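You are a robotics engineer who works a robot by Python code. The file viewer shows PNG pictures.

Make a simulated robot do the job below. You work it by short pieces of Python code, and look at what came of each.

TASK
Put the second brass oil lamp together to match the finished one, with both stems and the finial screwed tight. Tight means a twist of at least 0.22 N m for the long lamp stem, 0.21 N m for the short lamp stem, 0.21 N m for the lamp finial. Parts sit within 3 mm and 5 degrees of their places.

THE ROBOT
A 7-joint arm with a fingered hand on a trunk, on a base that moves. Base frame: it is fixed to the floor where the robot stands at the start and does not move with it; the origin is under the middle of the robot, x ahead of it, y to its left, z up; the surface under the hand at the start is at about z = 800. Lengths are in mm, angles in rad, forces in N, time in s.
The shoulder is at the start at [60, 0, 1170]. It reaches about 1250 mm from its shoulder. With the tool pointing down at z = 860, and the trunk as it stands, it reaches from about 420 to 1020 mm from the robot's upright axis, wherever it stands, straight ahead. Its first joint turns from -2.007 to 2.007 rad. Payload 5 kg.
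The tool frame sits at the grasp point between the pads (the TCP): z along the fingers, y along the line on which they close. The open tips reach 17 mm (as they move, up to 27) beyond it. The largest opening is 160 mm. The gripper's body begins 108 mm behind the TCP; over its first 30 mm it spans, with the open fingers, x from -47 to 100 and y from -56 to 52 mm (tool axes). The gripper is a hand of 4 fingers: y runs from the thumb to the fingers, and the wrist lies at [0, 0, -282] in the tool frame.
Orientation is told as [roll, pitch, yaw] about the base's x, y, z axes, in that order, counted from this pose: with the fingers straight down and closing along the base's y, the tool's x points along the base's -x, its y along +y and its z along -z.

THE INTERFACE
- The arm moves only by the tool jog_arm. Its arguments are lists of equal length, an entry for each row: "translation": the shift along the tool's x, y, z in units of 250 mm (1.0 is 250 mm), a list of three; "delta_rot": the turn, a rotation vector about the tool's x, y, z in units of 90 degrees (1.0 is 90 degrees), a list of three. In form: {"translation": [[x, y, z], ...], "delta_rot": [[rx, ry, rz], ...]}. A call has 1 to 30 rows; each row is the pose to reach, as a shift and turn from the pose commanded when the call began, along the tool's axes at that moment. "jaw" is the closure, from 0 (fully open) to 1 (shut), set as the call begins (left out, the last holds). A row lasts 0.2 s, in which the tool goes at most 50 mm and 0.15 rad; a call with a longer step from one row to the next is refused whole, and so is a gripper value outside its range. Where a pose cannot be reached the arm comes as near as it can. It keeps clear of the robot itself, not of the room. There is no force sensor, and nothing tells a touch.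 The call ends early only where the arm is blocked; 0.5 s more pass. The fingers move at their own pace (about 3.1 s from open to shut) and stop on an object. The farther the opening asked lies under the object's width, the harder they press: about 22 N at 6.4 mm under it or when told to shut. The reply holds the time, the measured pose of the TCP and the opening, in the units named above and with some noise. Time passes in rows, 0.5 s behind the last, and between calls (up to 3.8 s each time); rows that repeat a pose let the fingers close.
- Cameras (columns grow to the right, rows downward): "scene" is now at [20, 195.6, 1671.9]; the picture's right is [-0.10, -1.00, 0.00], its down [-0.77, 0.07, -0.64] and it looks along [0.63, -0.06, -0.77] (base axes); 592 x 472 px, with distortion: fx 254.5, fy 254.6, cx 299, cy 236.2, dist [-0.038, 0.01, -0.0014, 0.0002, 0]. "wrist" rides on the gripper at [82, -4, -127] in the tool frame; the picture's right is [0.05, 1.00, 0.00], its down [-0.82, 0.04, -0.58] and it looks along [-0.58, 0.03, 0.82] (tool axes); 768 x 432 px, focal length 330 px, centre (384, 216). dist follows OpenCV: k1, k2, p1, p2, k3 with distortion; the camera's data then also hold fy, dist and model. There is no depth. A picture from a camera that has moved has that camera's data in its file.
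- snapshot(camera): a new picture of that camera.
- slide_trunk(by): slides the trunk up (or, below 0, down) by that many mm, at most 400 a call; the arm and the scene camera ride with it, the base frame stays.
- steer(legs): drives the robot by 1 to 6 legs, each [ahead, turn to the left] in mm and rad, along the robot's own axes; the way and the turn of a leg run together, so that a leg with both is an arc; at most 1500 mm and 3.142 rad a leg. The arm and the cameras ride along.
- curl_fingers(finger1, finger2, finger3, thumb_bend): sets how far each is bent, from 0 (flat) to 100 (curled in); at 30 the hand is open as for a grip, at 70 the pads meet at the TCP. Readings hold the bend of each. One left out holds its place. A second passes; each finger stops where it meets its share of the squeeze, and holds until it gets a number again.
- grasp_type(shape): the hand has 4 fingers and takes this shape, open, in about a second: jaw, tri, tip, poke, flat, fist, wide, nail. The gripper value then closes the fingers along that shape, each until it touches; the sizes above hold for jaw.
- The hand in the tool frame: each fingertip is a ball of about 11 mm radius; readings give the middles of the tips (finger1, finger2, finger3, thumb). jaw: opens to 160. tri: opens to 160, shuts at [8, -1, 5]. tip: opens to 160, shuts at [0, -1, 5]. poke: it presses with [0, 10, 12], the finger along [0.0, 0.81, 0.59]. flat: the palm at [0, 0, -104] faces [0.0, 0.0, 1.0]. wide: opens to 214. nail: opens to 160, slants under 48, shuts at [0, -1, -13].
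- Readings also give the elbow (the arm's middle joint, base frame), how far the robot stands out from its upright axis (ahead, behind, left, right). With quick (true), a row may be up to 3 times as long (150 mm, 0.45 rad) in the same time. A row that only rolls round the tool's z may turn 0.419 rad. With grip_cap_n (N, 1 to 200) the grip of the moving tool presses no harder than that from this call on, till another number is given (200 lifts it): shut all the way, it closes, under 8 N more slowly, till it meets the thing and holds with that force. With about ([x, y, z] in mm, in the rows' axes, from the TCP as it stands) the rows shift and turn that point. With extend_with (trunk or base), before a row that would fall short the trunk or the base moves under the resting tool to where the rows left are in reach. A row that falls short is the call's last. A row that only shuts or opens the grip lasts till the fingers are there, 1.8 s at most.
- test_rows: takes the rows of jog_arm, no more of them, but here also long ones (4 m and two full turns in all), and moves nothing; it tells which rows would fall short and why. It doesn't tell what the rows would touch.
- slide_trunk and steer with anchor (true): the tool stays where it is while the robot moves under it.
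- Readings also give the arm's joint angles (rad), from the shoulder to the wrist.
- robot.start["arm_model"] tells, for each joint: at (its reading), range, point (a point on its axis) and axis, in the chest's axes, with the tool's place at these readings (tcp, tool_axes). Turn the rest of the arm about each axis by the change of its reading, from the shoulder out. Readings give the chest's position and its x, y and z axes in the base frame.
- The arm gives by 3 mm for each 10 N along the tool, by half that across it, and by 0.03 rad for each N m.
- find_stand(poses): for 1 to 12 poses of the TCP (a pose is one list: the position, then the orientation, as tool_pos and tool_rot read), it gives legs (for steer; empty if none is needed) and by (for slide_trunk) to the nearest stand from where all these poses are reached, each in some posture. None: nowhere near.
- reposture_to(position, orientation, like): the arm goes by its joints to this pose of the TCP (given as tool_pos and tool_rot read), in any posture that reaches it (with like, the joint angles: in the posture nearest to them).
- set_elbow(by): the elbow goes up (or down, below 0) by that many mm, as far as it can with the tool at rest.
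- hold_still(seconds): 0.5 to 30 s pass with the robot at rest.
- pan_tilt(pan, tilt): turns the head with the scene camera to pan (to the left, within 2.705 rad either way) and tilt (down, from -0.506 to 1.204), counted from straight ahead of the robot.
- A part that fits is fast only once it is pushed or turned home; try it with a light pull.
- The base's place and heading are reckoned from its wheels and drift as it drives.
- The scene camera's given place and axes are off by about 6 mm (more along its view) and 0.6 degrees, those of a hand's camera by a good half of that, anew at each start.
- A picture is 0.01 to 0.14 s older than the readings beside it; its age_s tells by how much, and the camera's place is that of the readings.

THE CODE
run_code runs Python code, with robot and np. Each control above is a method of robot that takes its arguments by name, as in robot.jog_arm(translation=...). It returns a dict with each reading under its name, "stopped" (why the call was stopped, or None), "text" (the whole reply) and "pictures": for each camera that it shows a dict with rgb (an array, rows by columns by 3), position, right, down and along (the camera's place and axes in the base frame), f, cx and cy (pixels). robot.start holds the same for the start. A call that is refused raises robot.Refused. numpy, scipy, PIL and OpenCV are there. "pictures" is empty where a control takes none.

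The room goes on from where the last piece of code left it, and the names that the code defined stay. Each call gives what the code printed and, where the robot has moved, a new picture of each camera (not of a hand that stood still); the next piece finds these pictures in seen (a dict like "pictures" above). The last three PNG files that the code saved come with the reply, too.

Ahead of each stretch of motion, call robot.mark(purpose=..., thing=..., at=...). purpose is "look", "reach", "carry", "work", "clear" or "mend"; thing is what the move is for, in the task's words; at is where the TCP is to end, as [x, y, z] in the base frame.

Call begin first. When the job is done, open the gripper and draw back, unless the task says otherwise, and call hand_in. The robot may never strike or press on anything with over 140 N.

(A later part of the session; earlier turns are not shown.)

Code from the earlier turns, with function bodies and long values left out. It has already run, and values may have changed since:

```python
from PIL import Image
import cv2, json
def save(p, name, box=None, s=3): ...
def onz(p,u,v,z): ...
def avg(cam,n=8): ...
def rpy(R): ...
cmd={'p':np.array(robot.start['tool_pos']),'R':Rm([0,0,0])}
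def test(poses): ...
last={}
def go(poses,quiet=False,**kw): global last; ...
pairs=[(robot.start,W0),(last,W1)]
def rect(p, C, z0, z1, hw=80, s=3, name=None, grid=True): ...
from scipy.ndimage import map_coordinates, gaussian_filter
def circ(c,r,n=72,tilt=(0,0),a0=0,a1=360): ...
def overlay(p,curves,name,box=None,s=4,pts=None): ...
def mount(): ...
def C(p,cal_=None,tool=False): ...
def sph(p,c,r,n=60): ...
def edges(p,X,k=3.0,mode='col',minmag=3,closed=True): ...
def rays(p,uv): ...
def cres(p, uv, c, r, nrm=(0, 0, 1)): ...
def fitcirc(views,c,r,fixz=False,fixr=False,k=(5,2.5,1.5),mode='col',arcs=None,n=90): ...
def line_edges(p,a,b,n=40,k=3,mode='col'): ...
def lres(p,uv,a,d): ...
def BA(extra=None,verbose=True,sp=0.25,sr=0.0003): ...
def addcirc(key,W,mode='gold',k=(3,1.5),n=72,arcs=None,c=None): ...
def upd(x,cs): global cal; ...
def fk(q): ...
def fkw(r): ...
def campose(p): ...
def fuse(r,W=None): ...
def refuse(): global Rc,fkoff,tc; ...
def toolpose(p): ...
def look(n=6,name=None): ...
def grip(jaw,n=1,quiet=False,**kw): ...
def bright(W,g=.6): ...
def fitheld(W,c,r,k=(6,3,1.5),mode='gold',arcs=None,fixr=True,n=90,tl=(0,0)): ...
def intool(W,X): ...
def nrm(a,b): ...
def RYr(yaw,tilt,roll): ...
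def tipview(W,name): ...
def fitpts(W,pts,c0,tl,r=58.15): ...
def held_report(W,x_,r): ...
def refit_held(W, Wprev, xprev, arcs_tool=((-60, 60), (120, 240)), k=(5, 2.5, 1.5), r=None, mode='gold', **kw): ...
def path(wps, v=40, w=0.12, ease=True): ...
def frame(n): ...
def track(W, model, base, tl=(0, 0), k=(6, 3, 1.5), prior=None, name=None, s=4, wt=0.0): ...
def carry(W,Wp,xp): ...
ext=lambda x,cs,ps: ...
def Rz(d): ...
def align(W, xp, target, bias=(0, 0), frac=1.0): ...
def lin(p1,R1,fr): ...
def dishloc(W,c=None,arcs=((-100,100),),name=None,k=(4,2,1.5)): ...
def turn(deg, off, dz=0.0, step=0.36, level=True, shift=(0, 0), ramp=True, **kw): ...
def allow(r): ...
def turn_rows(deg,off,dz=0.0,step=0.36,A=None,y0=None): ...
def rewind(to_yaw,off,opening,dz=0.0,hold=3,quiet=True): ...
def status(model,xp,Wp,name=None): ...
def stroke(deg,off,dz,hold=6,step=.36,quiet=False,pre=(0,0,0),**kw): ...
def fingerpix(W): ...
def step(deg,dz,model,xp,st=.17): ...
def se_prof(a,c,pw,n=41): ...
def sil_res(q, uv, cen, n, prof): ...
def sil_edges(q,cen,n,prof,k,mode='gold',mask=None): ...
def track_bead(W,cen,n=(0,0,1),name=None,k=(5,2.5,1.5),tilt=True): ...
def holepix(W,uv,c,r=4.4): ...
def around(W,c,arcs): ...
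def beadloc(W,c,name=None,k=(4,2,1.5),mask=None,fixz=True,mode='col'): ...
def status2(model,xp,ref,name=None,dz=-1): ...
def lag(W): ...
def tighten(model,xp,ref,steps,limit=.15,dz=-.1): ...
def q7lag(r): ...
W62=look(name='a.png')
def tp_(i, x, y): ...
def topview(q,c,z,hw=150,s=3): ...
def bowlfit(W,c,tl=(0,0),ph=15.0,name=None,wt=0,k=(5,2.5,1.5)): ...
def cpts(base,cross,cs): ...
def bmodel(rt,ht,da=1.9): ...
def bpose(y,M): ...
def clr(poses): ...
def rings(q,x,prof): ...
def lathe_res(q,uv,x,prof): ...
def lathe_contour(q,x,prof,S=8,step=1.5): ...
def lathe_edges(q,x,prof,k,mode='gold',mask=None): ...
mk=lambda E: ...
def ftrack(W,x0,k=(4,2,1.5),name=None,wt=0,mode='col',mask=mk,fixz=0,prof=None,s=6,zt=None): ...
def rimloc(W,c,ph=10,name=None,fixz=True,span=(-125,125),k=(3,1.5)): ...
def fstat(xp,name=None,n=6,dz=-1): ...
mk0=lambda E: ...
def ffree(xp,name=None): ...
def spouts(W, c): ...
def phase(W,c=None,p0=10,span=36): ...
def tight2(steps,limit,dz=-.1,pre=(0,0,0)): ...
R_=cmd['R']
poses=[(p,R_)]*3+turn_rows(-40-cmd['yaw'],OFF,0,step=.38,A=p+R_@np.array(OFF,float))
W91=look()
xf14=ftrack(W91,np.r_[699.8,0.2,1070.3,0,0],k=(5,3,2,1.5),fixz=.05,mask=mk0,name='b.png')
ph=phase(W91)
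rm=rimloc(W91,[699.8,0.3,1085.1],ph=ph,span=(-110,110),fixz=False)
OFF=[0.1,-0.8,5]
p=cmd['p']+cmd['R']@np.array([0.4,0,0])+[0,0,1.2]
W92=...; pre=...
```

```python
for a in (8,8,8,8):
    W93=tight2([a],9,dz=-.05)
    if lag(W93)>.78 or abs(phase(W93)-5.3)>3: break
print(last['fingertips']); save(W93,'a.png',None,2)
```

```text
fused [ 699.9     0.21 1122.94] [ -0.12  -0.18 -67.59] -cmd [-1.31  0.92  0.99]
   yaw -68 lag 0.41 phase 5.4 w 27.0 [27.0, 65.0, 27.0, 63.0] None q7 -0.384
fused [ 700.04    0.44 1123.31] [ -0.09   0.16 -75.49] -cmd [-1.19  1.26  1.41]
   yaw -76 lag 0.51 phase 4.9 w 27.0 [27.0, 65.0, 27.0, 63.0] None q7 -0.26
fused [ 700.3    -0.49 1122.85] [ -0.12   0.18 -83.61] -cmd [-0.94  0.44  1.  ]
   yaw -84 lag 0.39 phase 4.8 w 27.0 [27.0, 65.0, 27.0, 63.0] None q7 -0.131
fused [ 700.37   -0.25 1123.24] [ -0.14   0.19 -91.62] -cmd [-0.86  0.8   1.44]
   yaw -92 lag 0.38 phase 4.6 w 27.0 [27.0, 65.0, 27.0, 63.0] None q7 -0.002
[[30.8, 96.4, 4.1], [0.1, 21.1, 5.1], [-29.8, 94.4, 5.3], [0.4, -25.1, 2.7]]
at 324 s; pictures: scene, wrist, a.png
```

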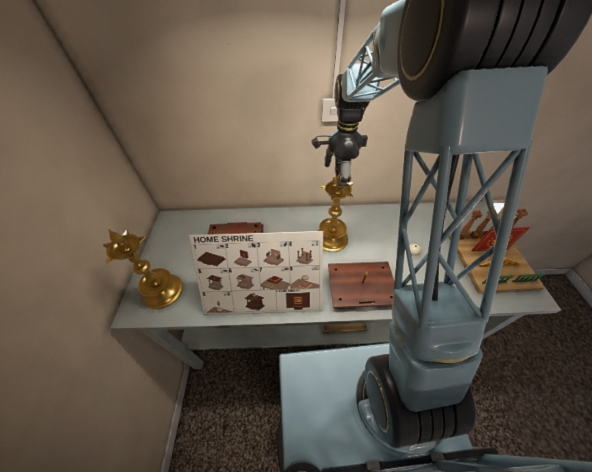

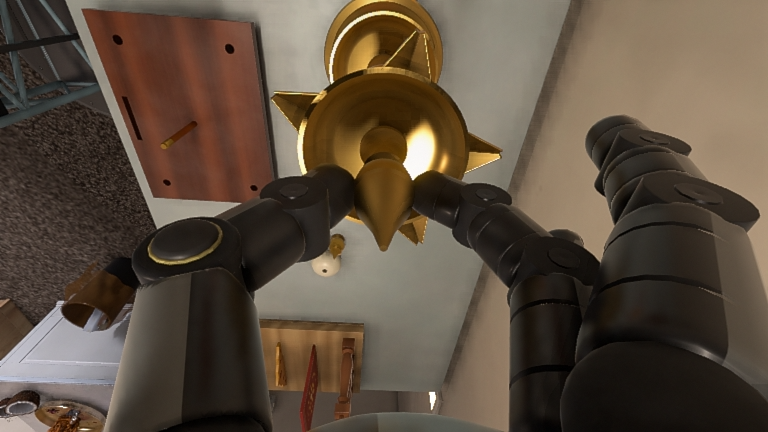

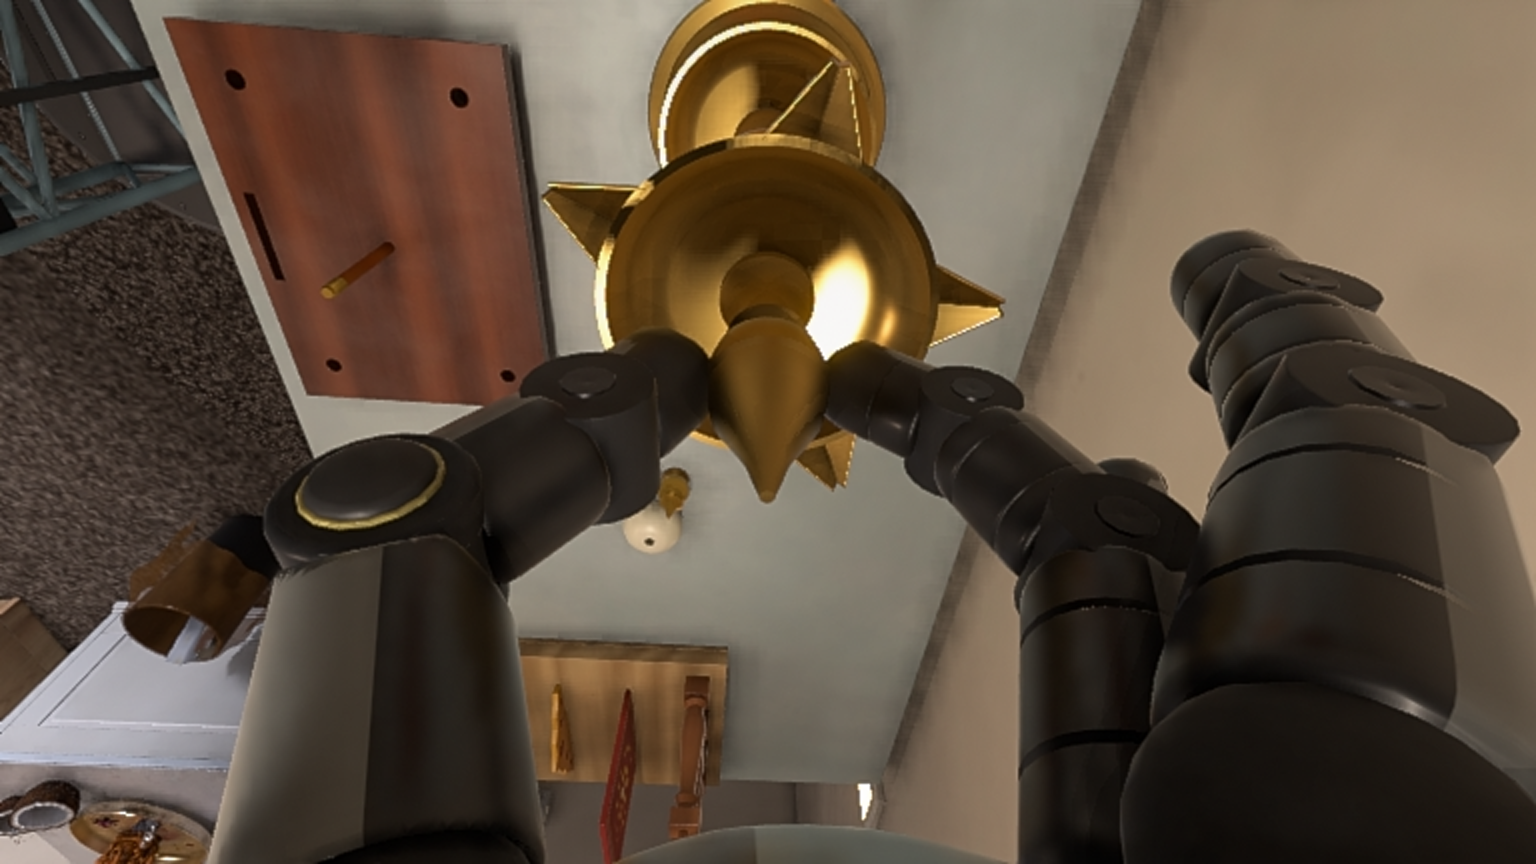

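```python
for i,(r_,Wv) in enumerate(pairs):
    if 'P' in Wv and (48<=i<=71 or i>=90):
        print(i,r_['clock'],'yaw %.2f'%np.degrees(rpy(Wv['Rt'])[2]),'z %.1f'%Wv['P'][2],r_['gripper_width'],r_['bend'])
```

```text
48 139.4 yaw 100.11 z 1047.3 23.9 [25.0, 65.0, 23.0, 63.0]
49 140.7 yaw 99.86 z 1039.3 23.9 [25.0, 65.0, 23.0, 63.0]
50 141.9 yaw 99.87 z 1032.8 23.0 [25.0, 65.0, 23.0, 64.0]
51 146.5 yaw 71.58 z 1031.7 23.3 [25.0, 65.0, 23.0, 64.0]
52 159.4 yaw 79.55 z 1029.2 23.4 [26.0, 65.0, 27.0, 64.0]
53 172.2 yaw 79.69 z 1028.3 26.5 [18.0, 65.0, 23.0, 63.0]
54 181.1 yaw -94.91 z 1027.6 22.4 [19.0, 65.0, 22.0, 63.0]
55 181.9 yaw -109.83 z 1027.4 22.4 [19.0, 65.0, 22.0, 63.0]
56 182.6 yaw -125.03 z 1027.1 22.3 [19.0, 65.0, 22.0, 64.0]
57 183.3 yaw -140.22 z 1027.3 22.1 [19.0, 65.0, 22.0, 64.0]
58 184.7 yaw -170.16 z 1026.6 22.0 [19.0, 65.0, 22.0, 64.0]
59 186.1 yaw 159.88 z 1026.9 22.1 [19.0, 65.0, 23.0, 64.0]
60 187.5 yaw 130.16 z 1026.5 22.7 [19.0, 65.0, 28.0, 64.0]
61 188.8 yaw 100.02 z 1026.3 22.6 [19.0, 65.0, 28.0, 64.0]
62 197.1 yaw -99.81 z 1027.0 25.1 [27.0, 65.0, 19.0, 64.0]
63 198.5 yaw -129.97 z 1026.8 24.7 [27.0, 65.0, 19.0, 64.0]
64 199.8 yaw -160.09 z 1026.7 24.6 [27.0, 65.0, 19.0, 64.0]
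65 201.1 yaw 170.11 z 1026.6 24.6 [27.0, 65.0, 19.0, 64.0]
66 202.3 yaw 140.40 z 1026.9 24.6 [27.0, 65.0, 19.0, 64.0]
67 203.0 yaw 130.62 z 1026.4 24.6 [27.0, 65.0, 19.0, 64.0]
68 203.8 yaw 120.51 z 1025.6 24.6 [27.0, 65.0, 19.0, 64.0]
69 204.6 yaw 110.43 z 1025.4 24.6 [27.0, 65.0, 19.0, 64.0]
70 206.0 yaw 100.85 z 1025.8 24.8 [27.0, 65.0, 19.0, 64.0]
71 208.8 yaw 100.19 z 1024.5 60.0 [1.0, 55.0, 2.0, 55.0]
90 257.2 yaw 100.06 z 1140.4 24.5 [27.0, 65.0, 26.0, 64.0]
91 258.3 yaw 99.96 z 1136.7 24.5 [27.0, 65.0, 26.0, 64.0]
92 259.6 yaw 99.99 z 1128.1 24.5 [27.0, 65.0, 26.0, 64.0]
93 264.4 yaw 80.18 z 1126.7 24.1 [27.0, 65.0, 27.0, 64.0]
94 271.0 yaw 100.10 z 1128.3 42.8 [2.0, 59.0, 1.0, 59.0]
95 277.7 yaw 79.76 z 1125.2 25.5 [27.0, 65.0, 24.0, 63.0]
96 284.9 yaw 99.91 z 1124.3 44.1 [2.0, 59.0, 2.0, 59.0]
97 291.8 yaw 79.88 z 1123.7 25.1 [26.0, 65.0, 27.0, 63.0]
98 298.5 yaw 99.97 z 1123.9 44.2 [2.0, 59.0, 1.0, 59.0]
99 303.6 yaw -79.76 z 1123.7 25.7 [26.0, 65.0, 23.0, 63.0]
100 305.7 yaw -134.93 z 1123.2 25.7 [26.0, 65.0, 23.0, 63.0]
101 307.3 yaw -179.99 z 1122.1 25.7 [26.0, 65.0, 23.0, 63.0]
102 308.8 yaw 144.91 z 1122.5 25.4 [27.0, 65.0, 26.0, 63.0]
103 309.6 yaw 133.04 z 1122.3 25.3 [27.0, 65.0, 27.0, 63.0]
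104 310.4 yaw 121.13 z 1122.4 25.4 [27.0, 65.0, 27.0, 63.0]
105 311.1 yaw 110.99 z 1122.4 25.3 [27.0, 65.0, 27.0, 63.0]
106 311.6 yaw 103.08 z 1122.5 25.3 [27.0, 65.0, 27.0, 63.0]
107 312.1 yaw 95.14 z 1122.2 25.3 [27.0, 65.0, 27.0, 63.0]
108 312.6 yaw 87.95 z 1122.0 25.4 [27.0, 65.0, 27.0, 63.0]
109 313.2 yaw 81.23 z 1122.0 25.4 [27.0, 65.0, 27.0, 63.0]
110 317.0 yaw -39.99 z 1122.6 43.4 [3.0, 60.0, 2.0, 59.0]
111 320.6 yaw -59.50 z 1122.6 27.0 [27.0, 65.0, 27.0, 63.0]
112 321.2 yaw -67.59 z 1122.9 27.0 [27.0, 65.0, 27.0, 63.0]
113 321.9 yaw -75.49 z 1123.3 27.0 [27.0, 65.0, 27.0, 63.0]
114 322.9 yaw -83.61 z 1122.8 27.0 [27.0, 65.0, 27.0, 63.0]
115 323.6 yaw -91.62 z 1123.2 27.0 [27.0, 65.0, 27.0, 63.0]
at 324 s; pictures: none, as the robot has not moved
```

```python
W93b=avg('wrist',24); W93b['P'],W93b['Rt']=W93['P'],W93['Rt']
def hp(w,box=(350,120,420,256),s=5,g=9):
    im=w['rgb'][box[1]:box[3],box[0]:box[2]].astype(float).mean(2)+3
    h=np.log(gaussian_filter(im,.5))-np.log(gaussian_filter(im,2.5))
    return cv2.resize((128+h*g*128).clip(0,255).astype(np.uint8),None,fx=s,fy=s,interpolation=cv2.INTER_CUBIC)
row1=np.hstack([hp(pairs[i][1]) for i in (111,112,113,114)]+[hp(W93b)])
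row2=np.hstack([hp(pairs[i][1]) for i in (105,106,107,108,109)])
Image.fromarray(np.vstack([row1,row2])).save('a.png')
save(bright(W93b),'b.png',box=(345,115,425,260),s=8)
```

```text
at 324 s; pictures: a.png, b.png
```

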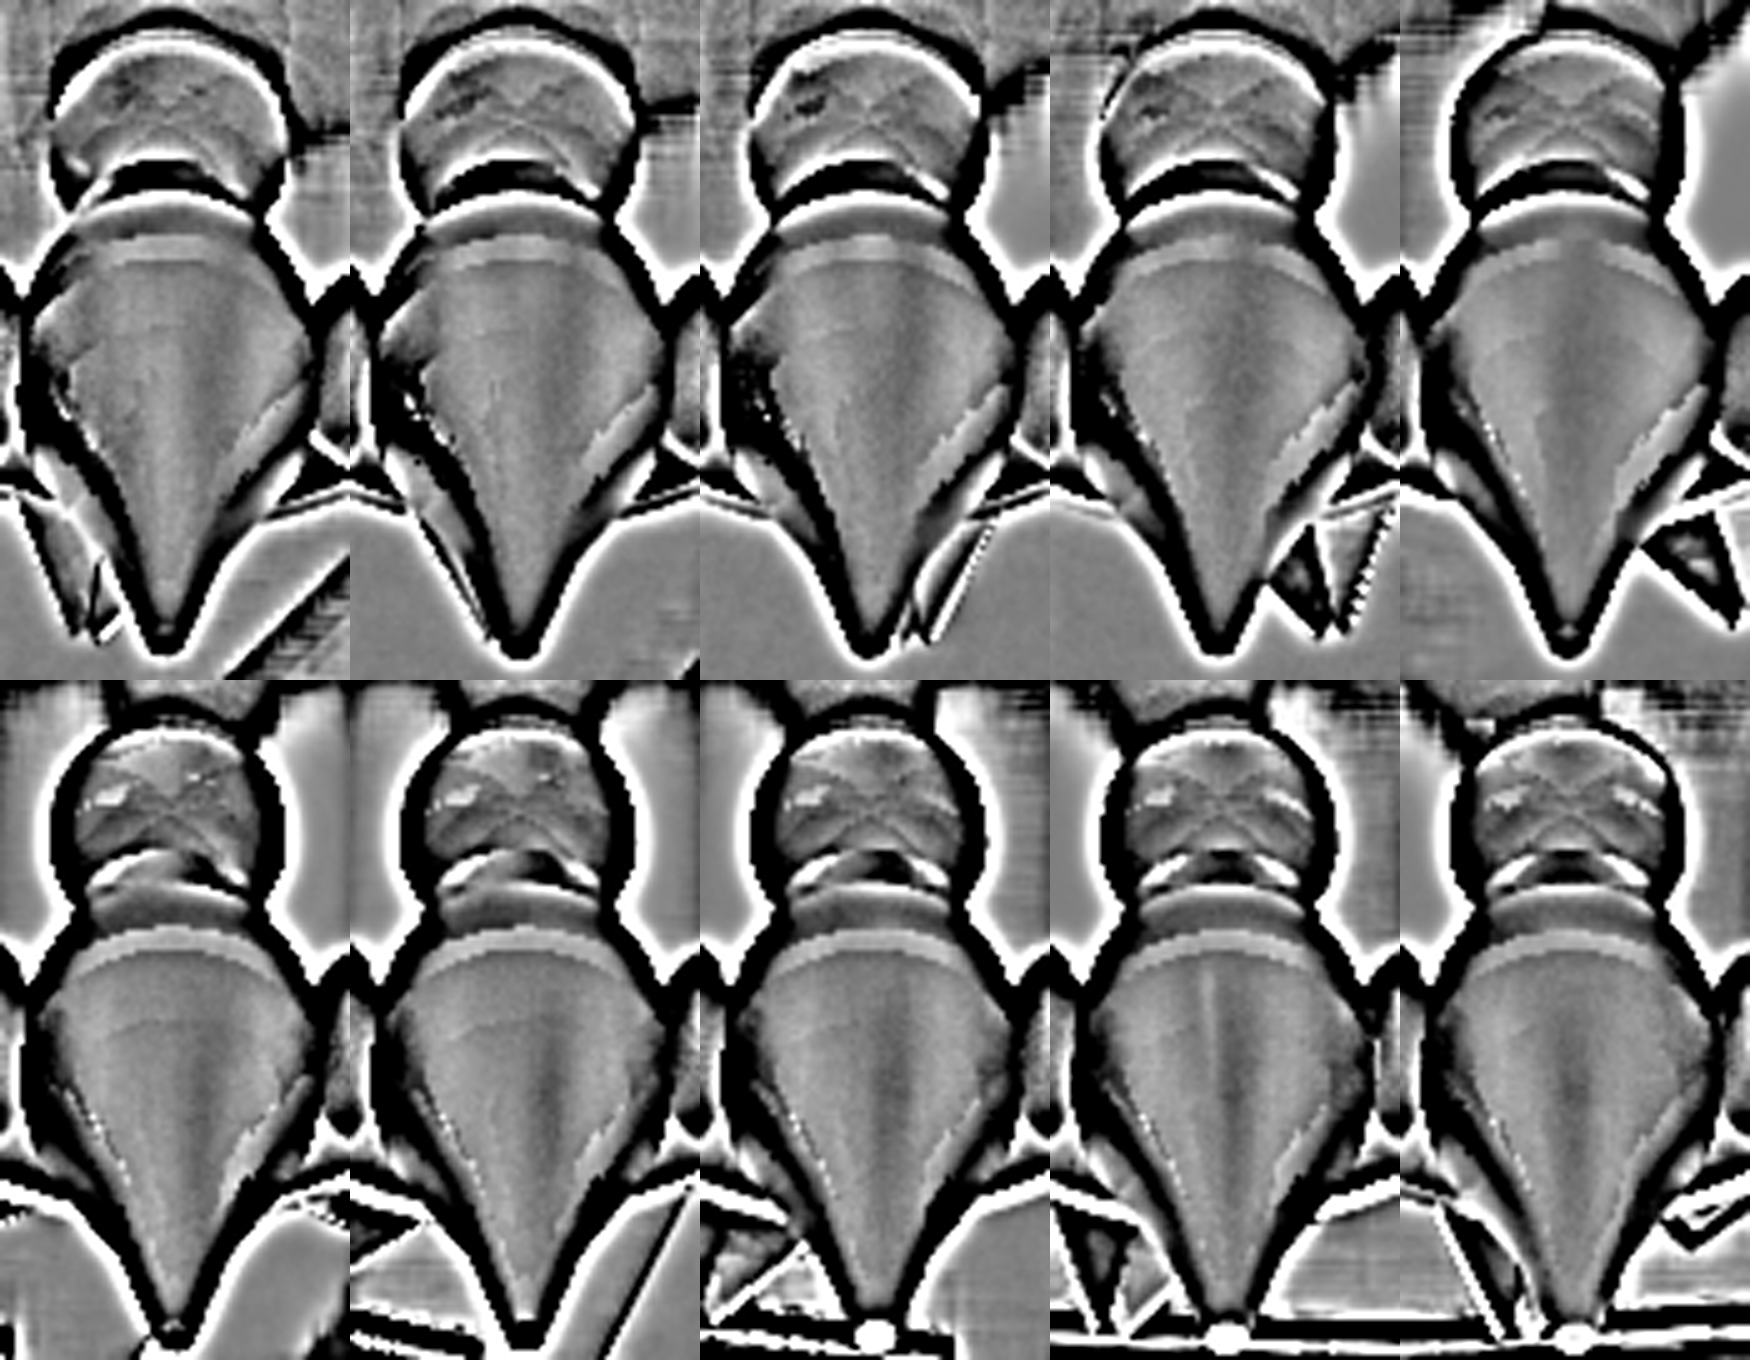

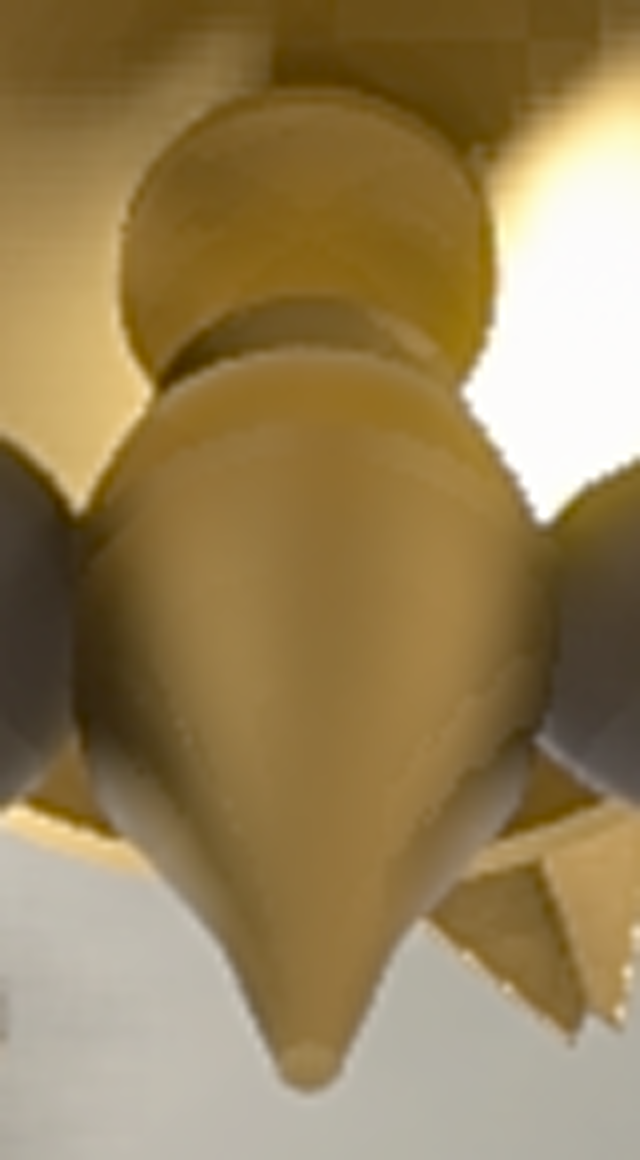

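```python
for a in (12,12,12,12,12):
    W94=tight2([a],9,dz=-.03)
    if lag(W94)>.72 or abs(phase(W94)-4.6)>3: break
print(last['fingertips'])
Image.fromarray(np.hstack([cv2.resize(bright(w)['rgb'][110:265,320:450],None,fx=5,fy=5,interpolation=cv2.INTER_CUBIC) for w in (W92,W93,W94)])).save('a.png')
```

```text
fused [ 700.42   -0.23 1123.12] [  -0.22    0.16 -103.18] -cmd [-0.76  0.98  1.35]
   yaw -104 lag 0.82 phase 4.5 w 27.0 [27.0, 65.0, 27.0, 63.0] None q7 0.185
[[30.8, 96.4, 4.1], [0.1, 21.1, 5.1], [-29.8, 94.4, 5.3], [0.4, -25.1, 2.7]]
at 324 s; pictures: scene, wrist, a.png
```

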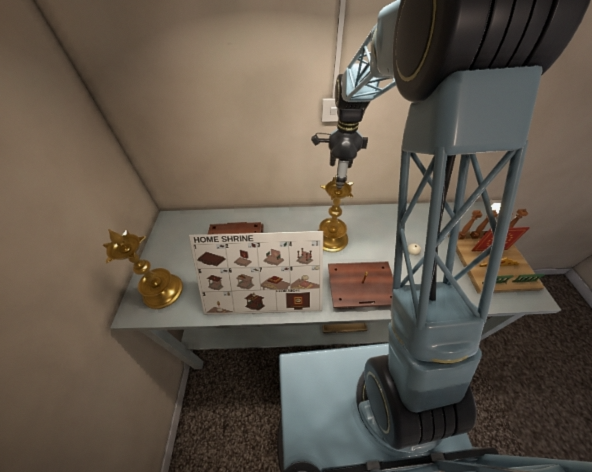

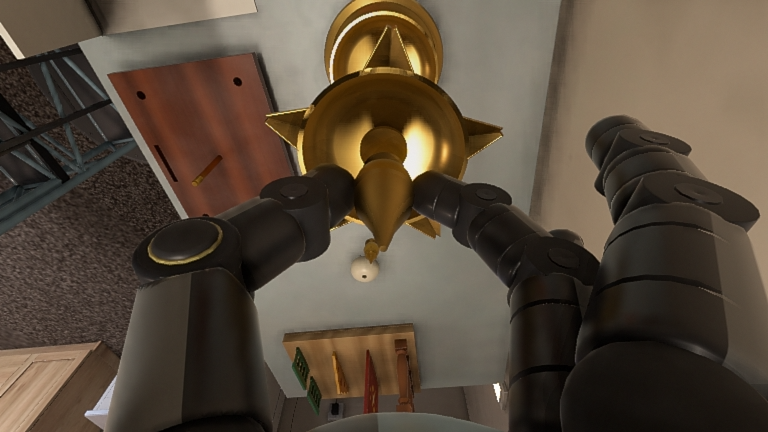

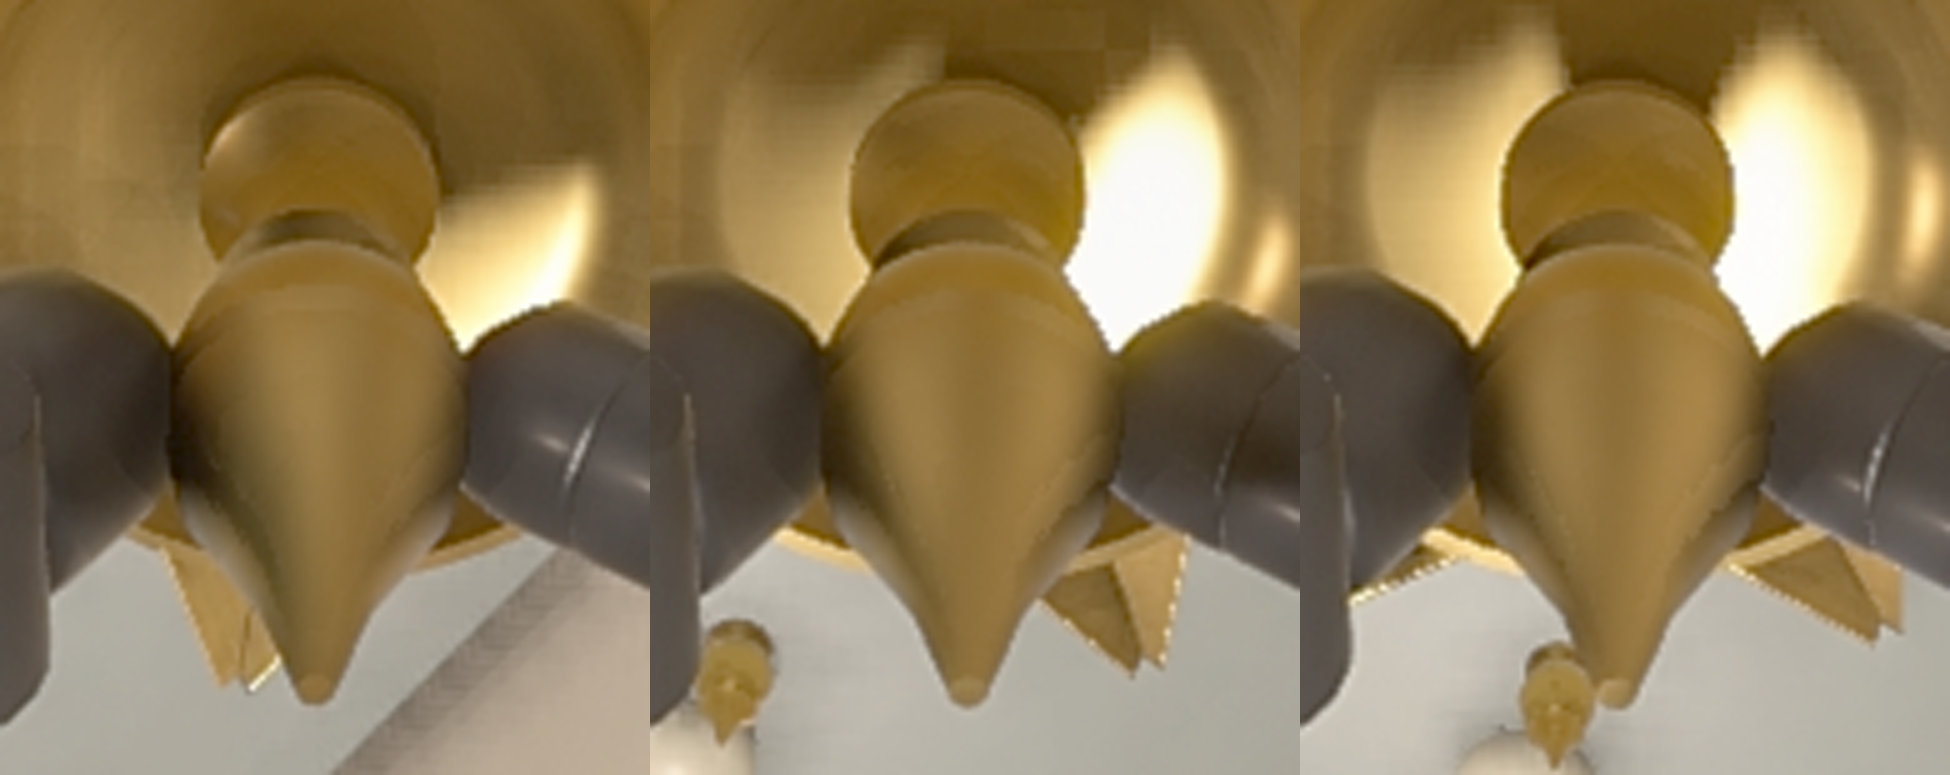

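```python
W95=tight2([6],9,dz=0)
W95=look(12); print('lag',lag(W95),'joint lag',q7lag(last)-cmd['yaw'],'phase',phase(W95))
```

```text
fused [ 700.06   -0.42 1123.14] [  -0.26    0.16 -109.09] -cmd [-1.1   0.87  1.37]
   yaw -110 lag 0.91 phase 4.6 w 27.0 [27.0, 65.0, 27.0, 63.0] None q7 0.279
fused [ 700.06   -0.42 1123.14] [  -0.26    0.16 -109.09] -cmd [-1.1   0.87  1.37]
lag 0.91329344499934 joint lag 0.9262715243579578 phase 4.600000000000435
at 325 s; pictures: scene, wrist
```

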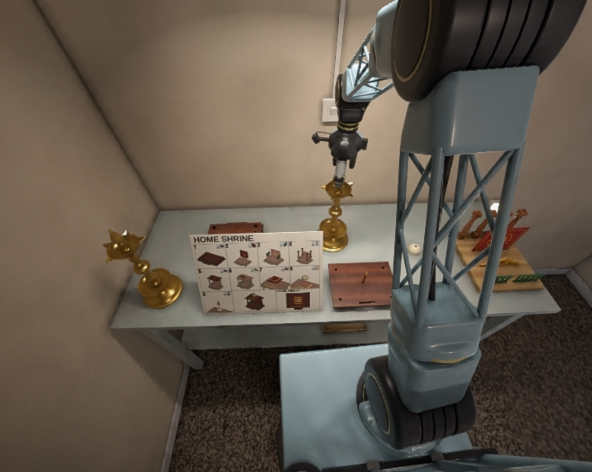

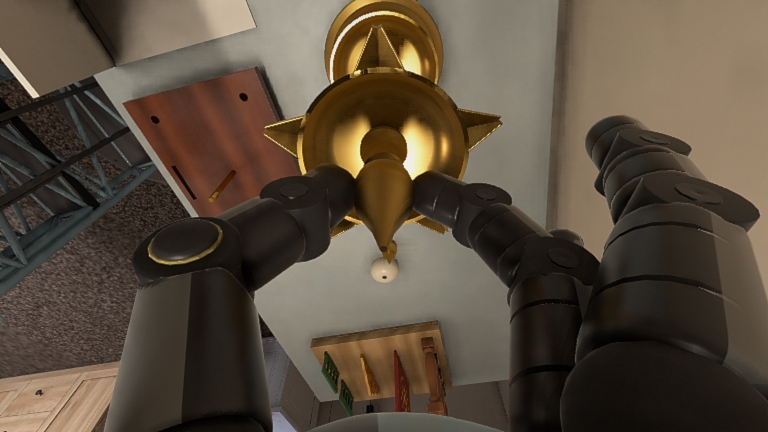

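```python
robot.mark(purpose='clear',thing='lamp finial',at=[690,-60,1230])
r=grip(1-64/160,n=4)
W96=look(12,name='a.png'); sb_=lag(W95)-lag(W96)
print('lag',lag(W96),'joint lag',q7lag(last)-cmd['yaw'],'spring-back deg',sb_,'N m',np.radians(sb_)/.03,'phase',phase(W96))
xf15=ftrack(W96,np.r_[699.8,0.2,1070,0,0],k=(5,3,2,1.5),fixz=.05,mask=mk0,name='b.png')
rm=rimloc(W96,[699.8,0.3,1085.1],ph=4.6,span=(-110,110),fixz=False); print(xf15[:3]-rm[:3])
```

```text
stopped None | t 326.9 pos [699.8, -0.5, 1122.0] rot [  -0.11    0.23 -109.66] w 63.1 bend [0.0, 54.0, 2.0, 54.0]
  q [-0.101, 0.393, -0.131, 1.749, 0.063, 1.007, 0.29] elbow [290.3, 16.4, 1615.3] chest [0.0, 0.4, 1168.8] | cmd [ 701.15   -1.29 1121.77] [   0.    0. -110.]
  tips [[30.3, 126.0, -15.9], [0.6, 41.7, 6.5], [-29.5, 124.4, -15.8], [-0.2, -44.9, 4.5]]
fused [ 699.92   -0.1  1121.37] [  -0.24    0.14 -109.69] -cmd [-1.23  1.19 -0.4 ]
lag 0.31093051530066873 joint lag 0.29825750477021984 spring-back deg 0.6023629296986712 N m 0.3504405471733649 phase 4.800000000000438
fin base [ 699.36    0.44 1069.86] lean [0.02 0.08] | tool [ 0.19 -0.5  51.52] [ 0.22 -0.25] bud [ 0.39 -0.72  1.52] res 0.23 grow -0.21 n 172
rim [ 699.53    1.6  1085.87   46.5 ] res 0.11 43
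[ -0.17  -1.16 -16.01]
at 327 s; pictures: scene, wrist, a.png, b.png
```

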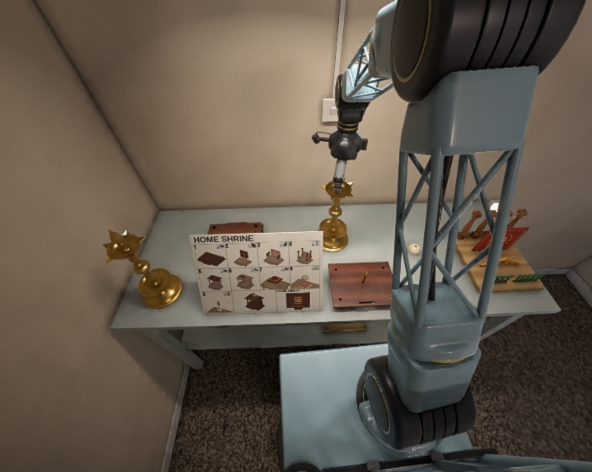

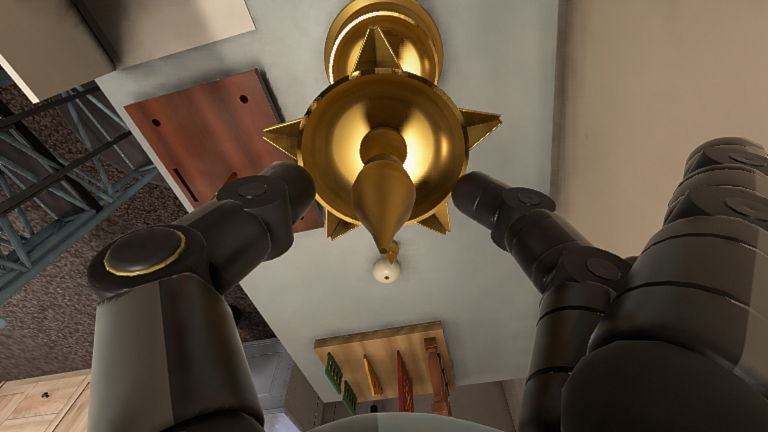

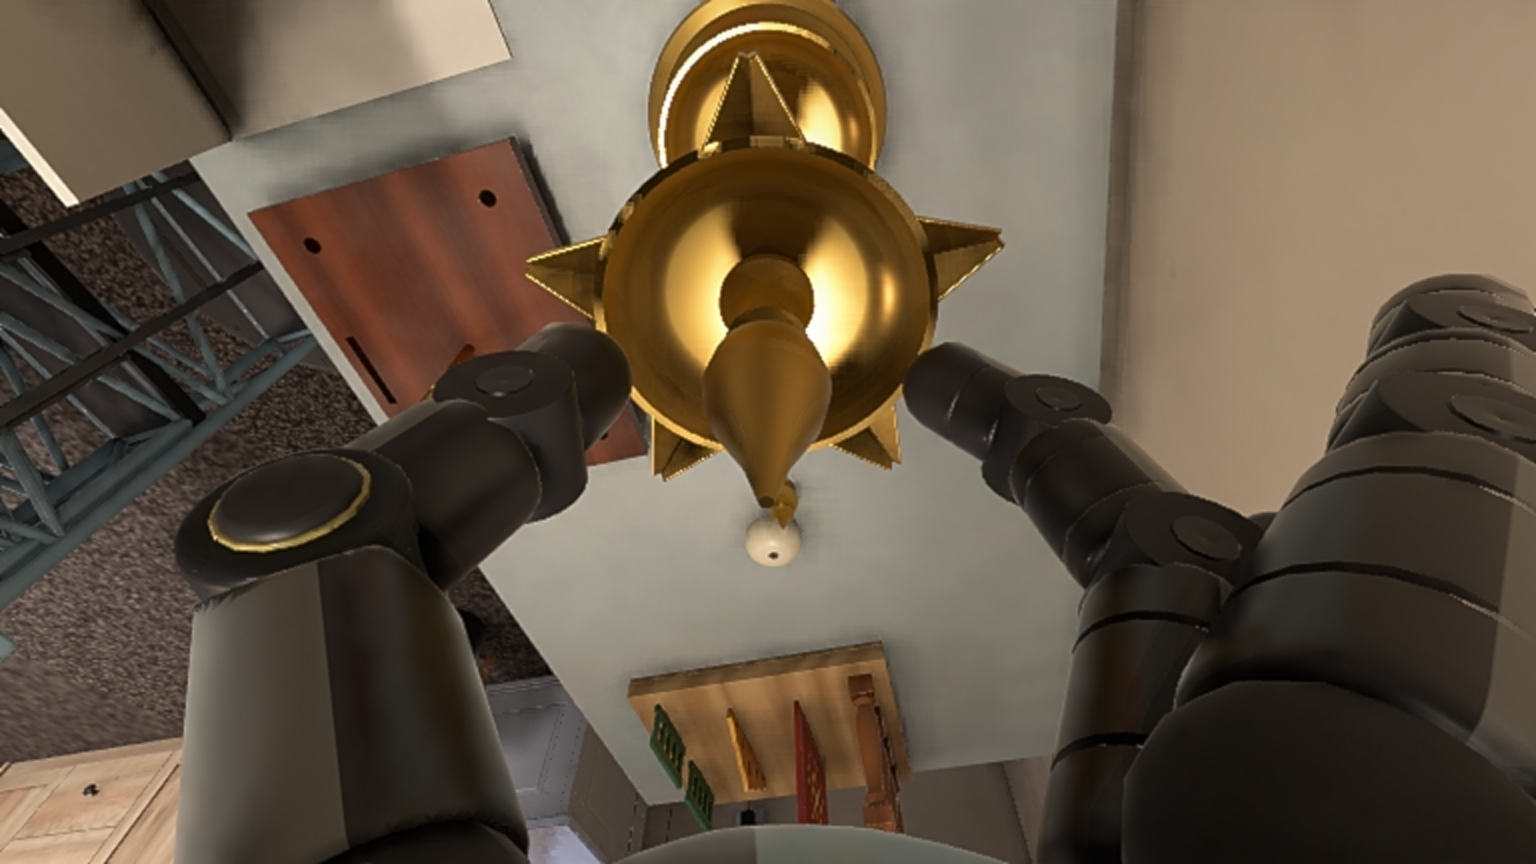

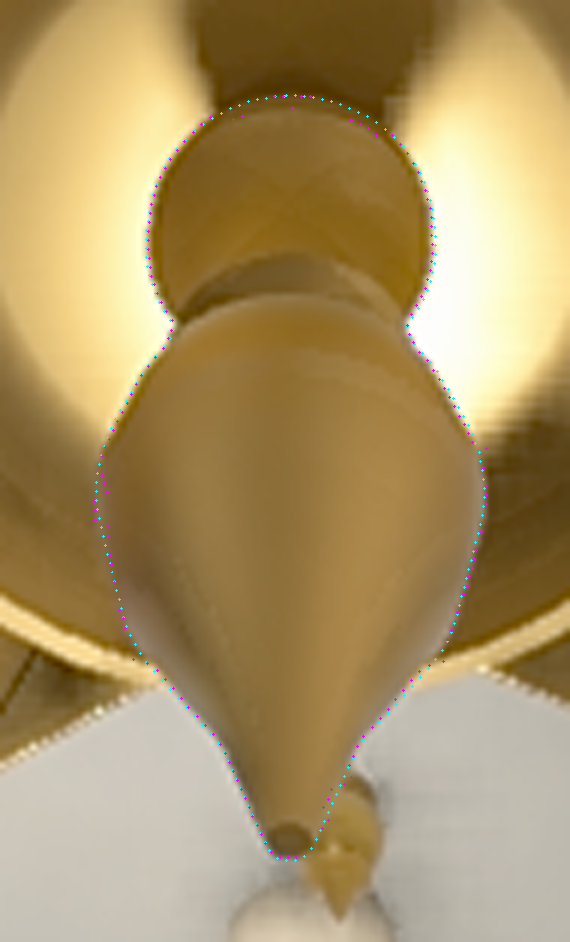

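```python
p=cmd['p'].copy()
robot.mark(purpose='clear',thing='lamp finial',at=[710,170,1235])
wps=[(p+[0,0,75],-110,0),([705,80,1230],-105,0),([710,170,1235],-100,0)]
poses,y=path(wps,v=40); print(test(poses)['text'])
r=go(poses,jaw=0.2); cmd['yaw']=y
W97=look(12,name='a.png'); S9=avg('scene',12); save(S9,'s.png',None,2.5)
Image.fromarray(np.hstack([rect(bright(S9,.8),(508,675),740,1200,100,2),rect(bright(S9,.8),(700,0),740,1200,100,2),rect(bright(C(W97),.8),(700,0),740,1200,100,2)])).save('b.png')
```

```text
every row is in reach
fingertips at the last pose, as now bent (base frame): [[839.0, 178.0, 1251.0], [751.0, 163.0, 1228.0], [826.0, 120.0, 1250.0], [665.0, 179.0, 1231.0]]
stopped None | t 329.0 pos [712.3, 171.6, 1235.5] rot [ -0.06   0.06 -99.98] w 125.1 bend [1.0, 38.0, 2.0, 39.0]
  q [-0.281, 0.372, -0.035, 1.515, 0.016, 1.255, 0.417] elbow [273.4, 59.8, 1618.5] chest [0.1, 0.4, 1168.8] | cmd [ 710.  170. 1235.] [   0.    0. -100.]
fused [ 710.88  170.51 1234.61] [ -0.07   0.14 -99.96] -cmd [ 0.88  0.51 -0.39]
at 329 s; pictures: scene, wrist, a.png, s.png, b.png
```

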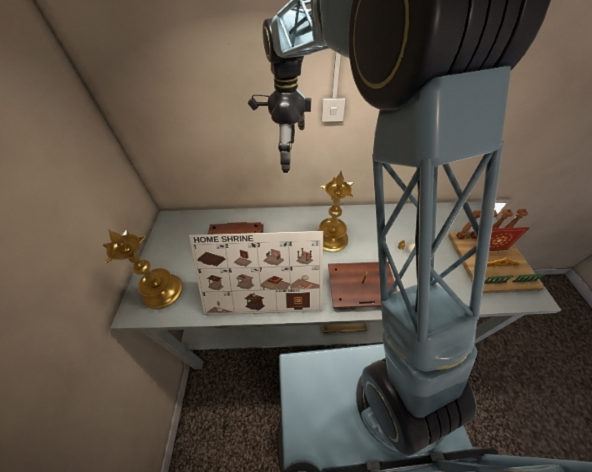

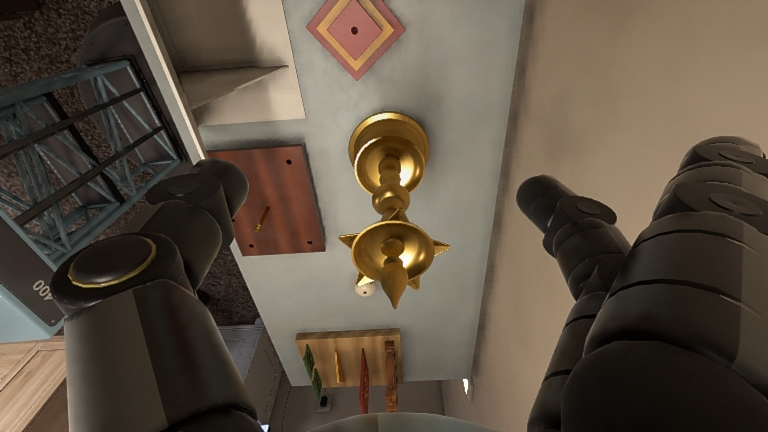

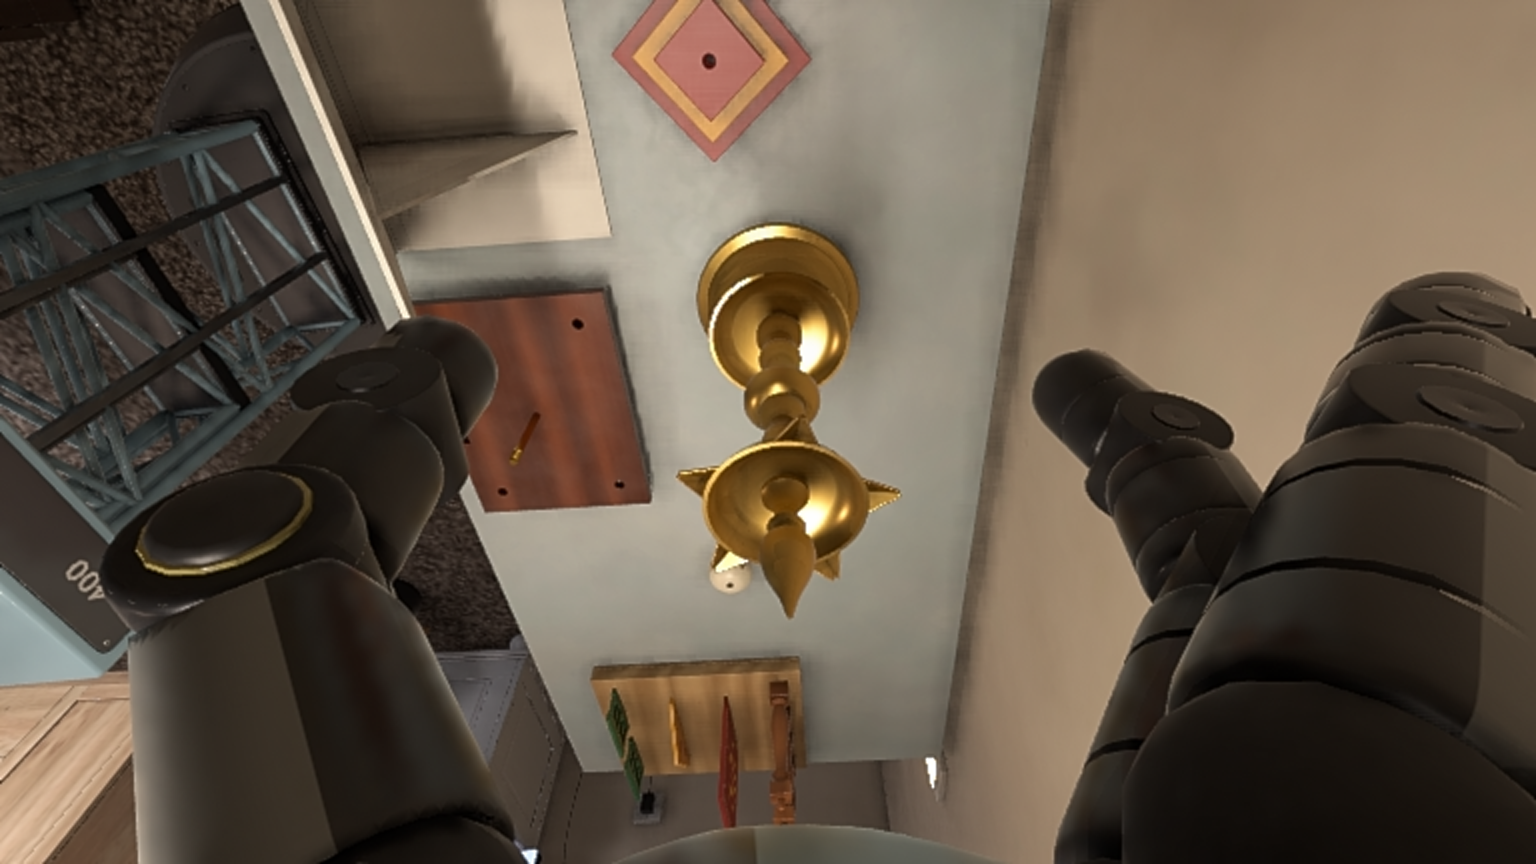

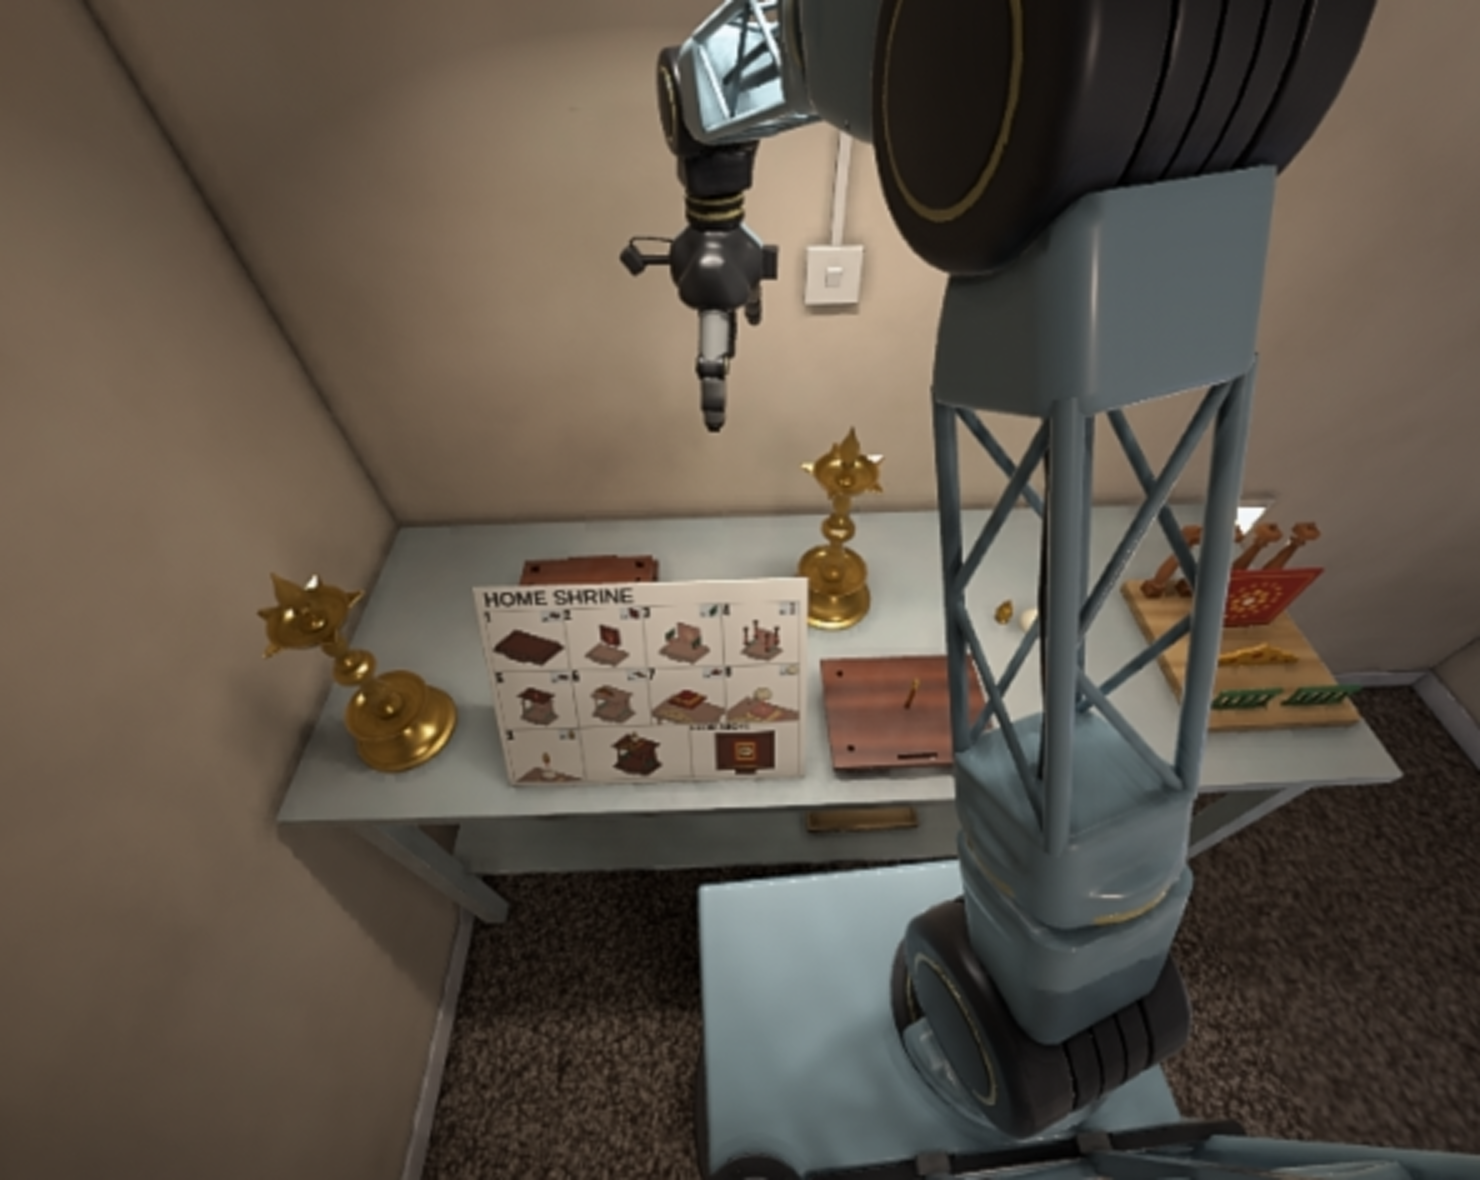

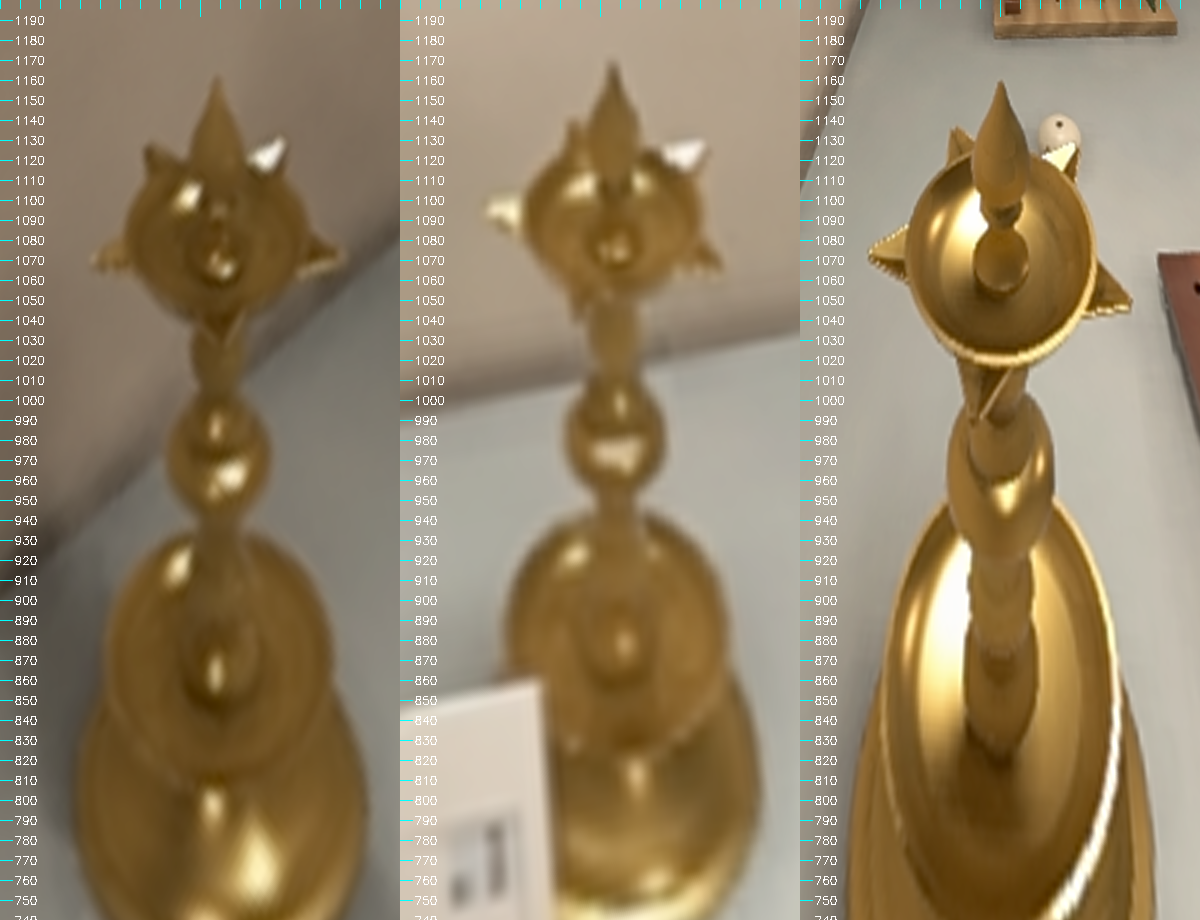

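```python
A0=robot.start['pictures']['scene']['rgb']; A1=S9['rgb']
bx=(90,150,570,340)
f=lambda a: cv2.resize(np.ascontiguousarray(a[bx[1]:bx[3],bx[0]:bx[2]]),None,fx=3.4,fy=3.4,interpolation=cv2.INTER_CUBIC)
Image.fromarray(np.vstack([f(A0),f(A1)])).save('a.png')
q=C(W97)
print('kalash tip',[onz(C(W62),465,342,853)],'dome',onz(q,365,292,828))
xe=ftrack(W97,np.r_[699.8,0.3,1069.3,0,0],k=(4,2,1.5),fixz=3,mask=mk0)
```

```text
kalash tip [array([ 625.42, -288.13,  853.  ])] dome [ 604.11 -336.95  828.  ]
fin base [ 699.83   -0.23 1069.29] lean [-0.04  0.71] | tool [-170.48   18.87  164.88] [ 0.83 -0.23] bud [-169.75   18.67  114.89] res 0.19 grow -0.20 n 102
at 329 s; pictures: a.png
```

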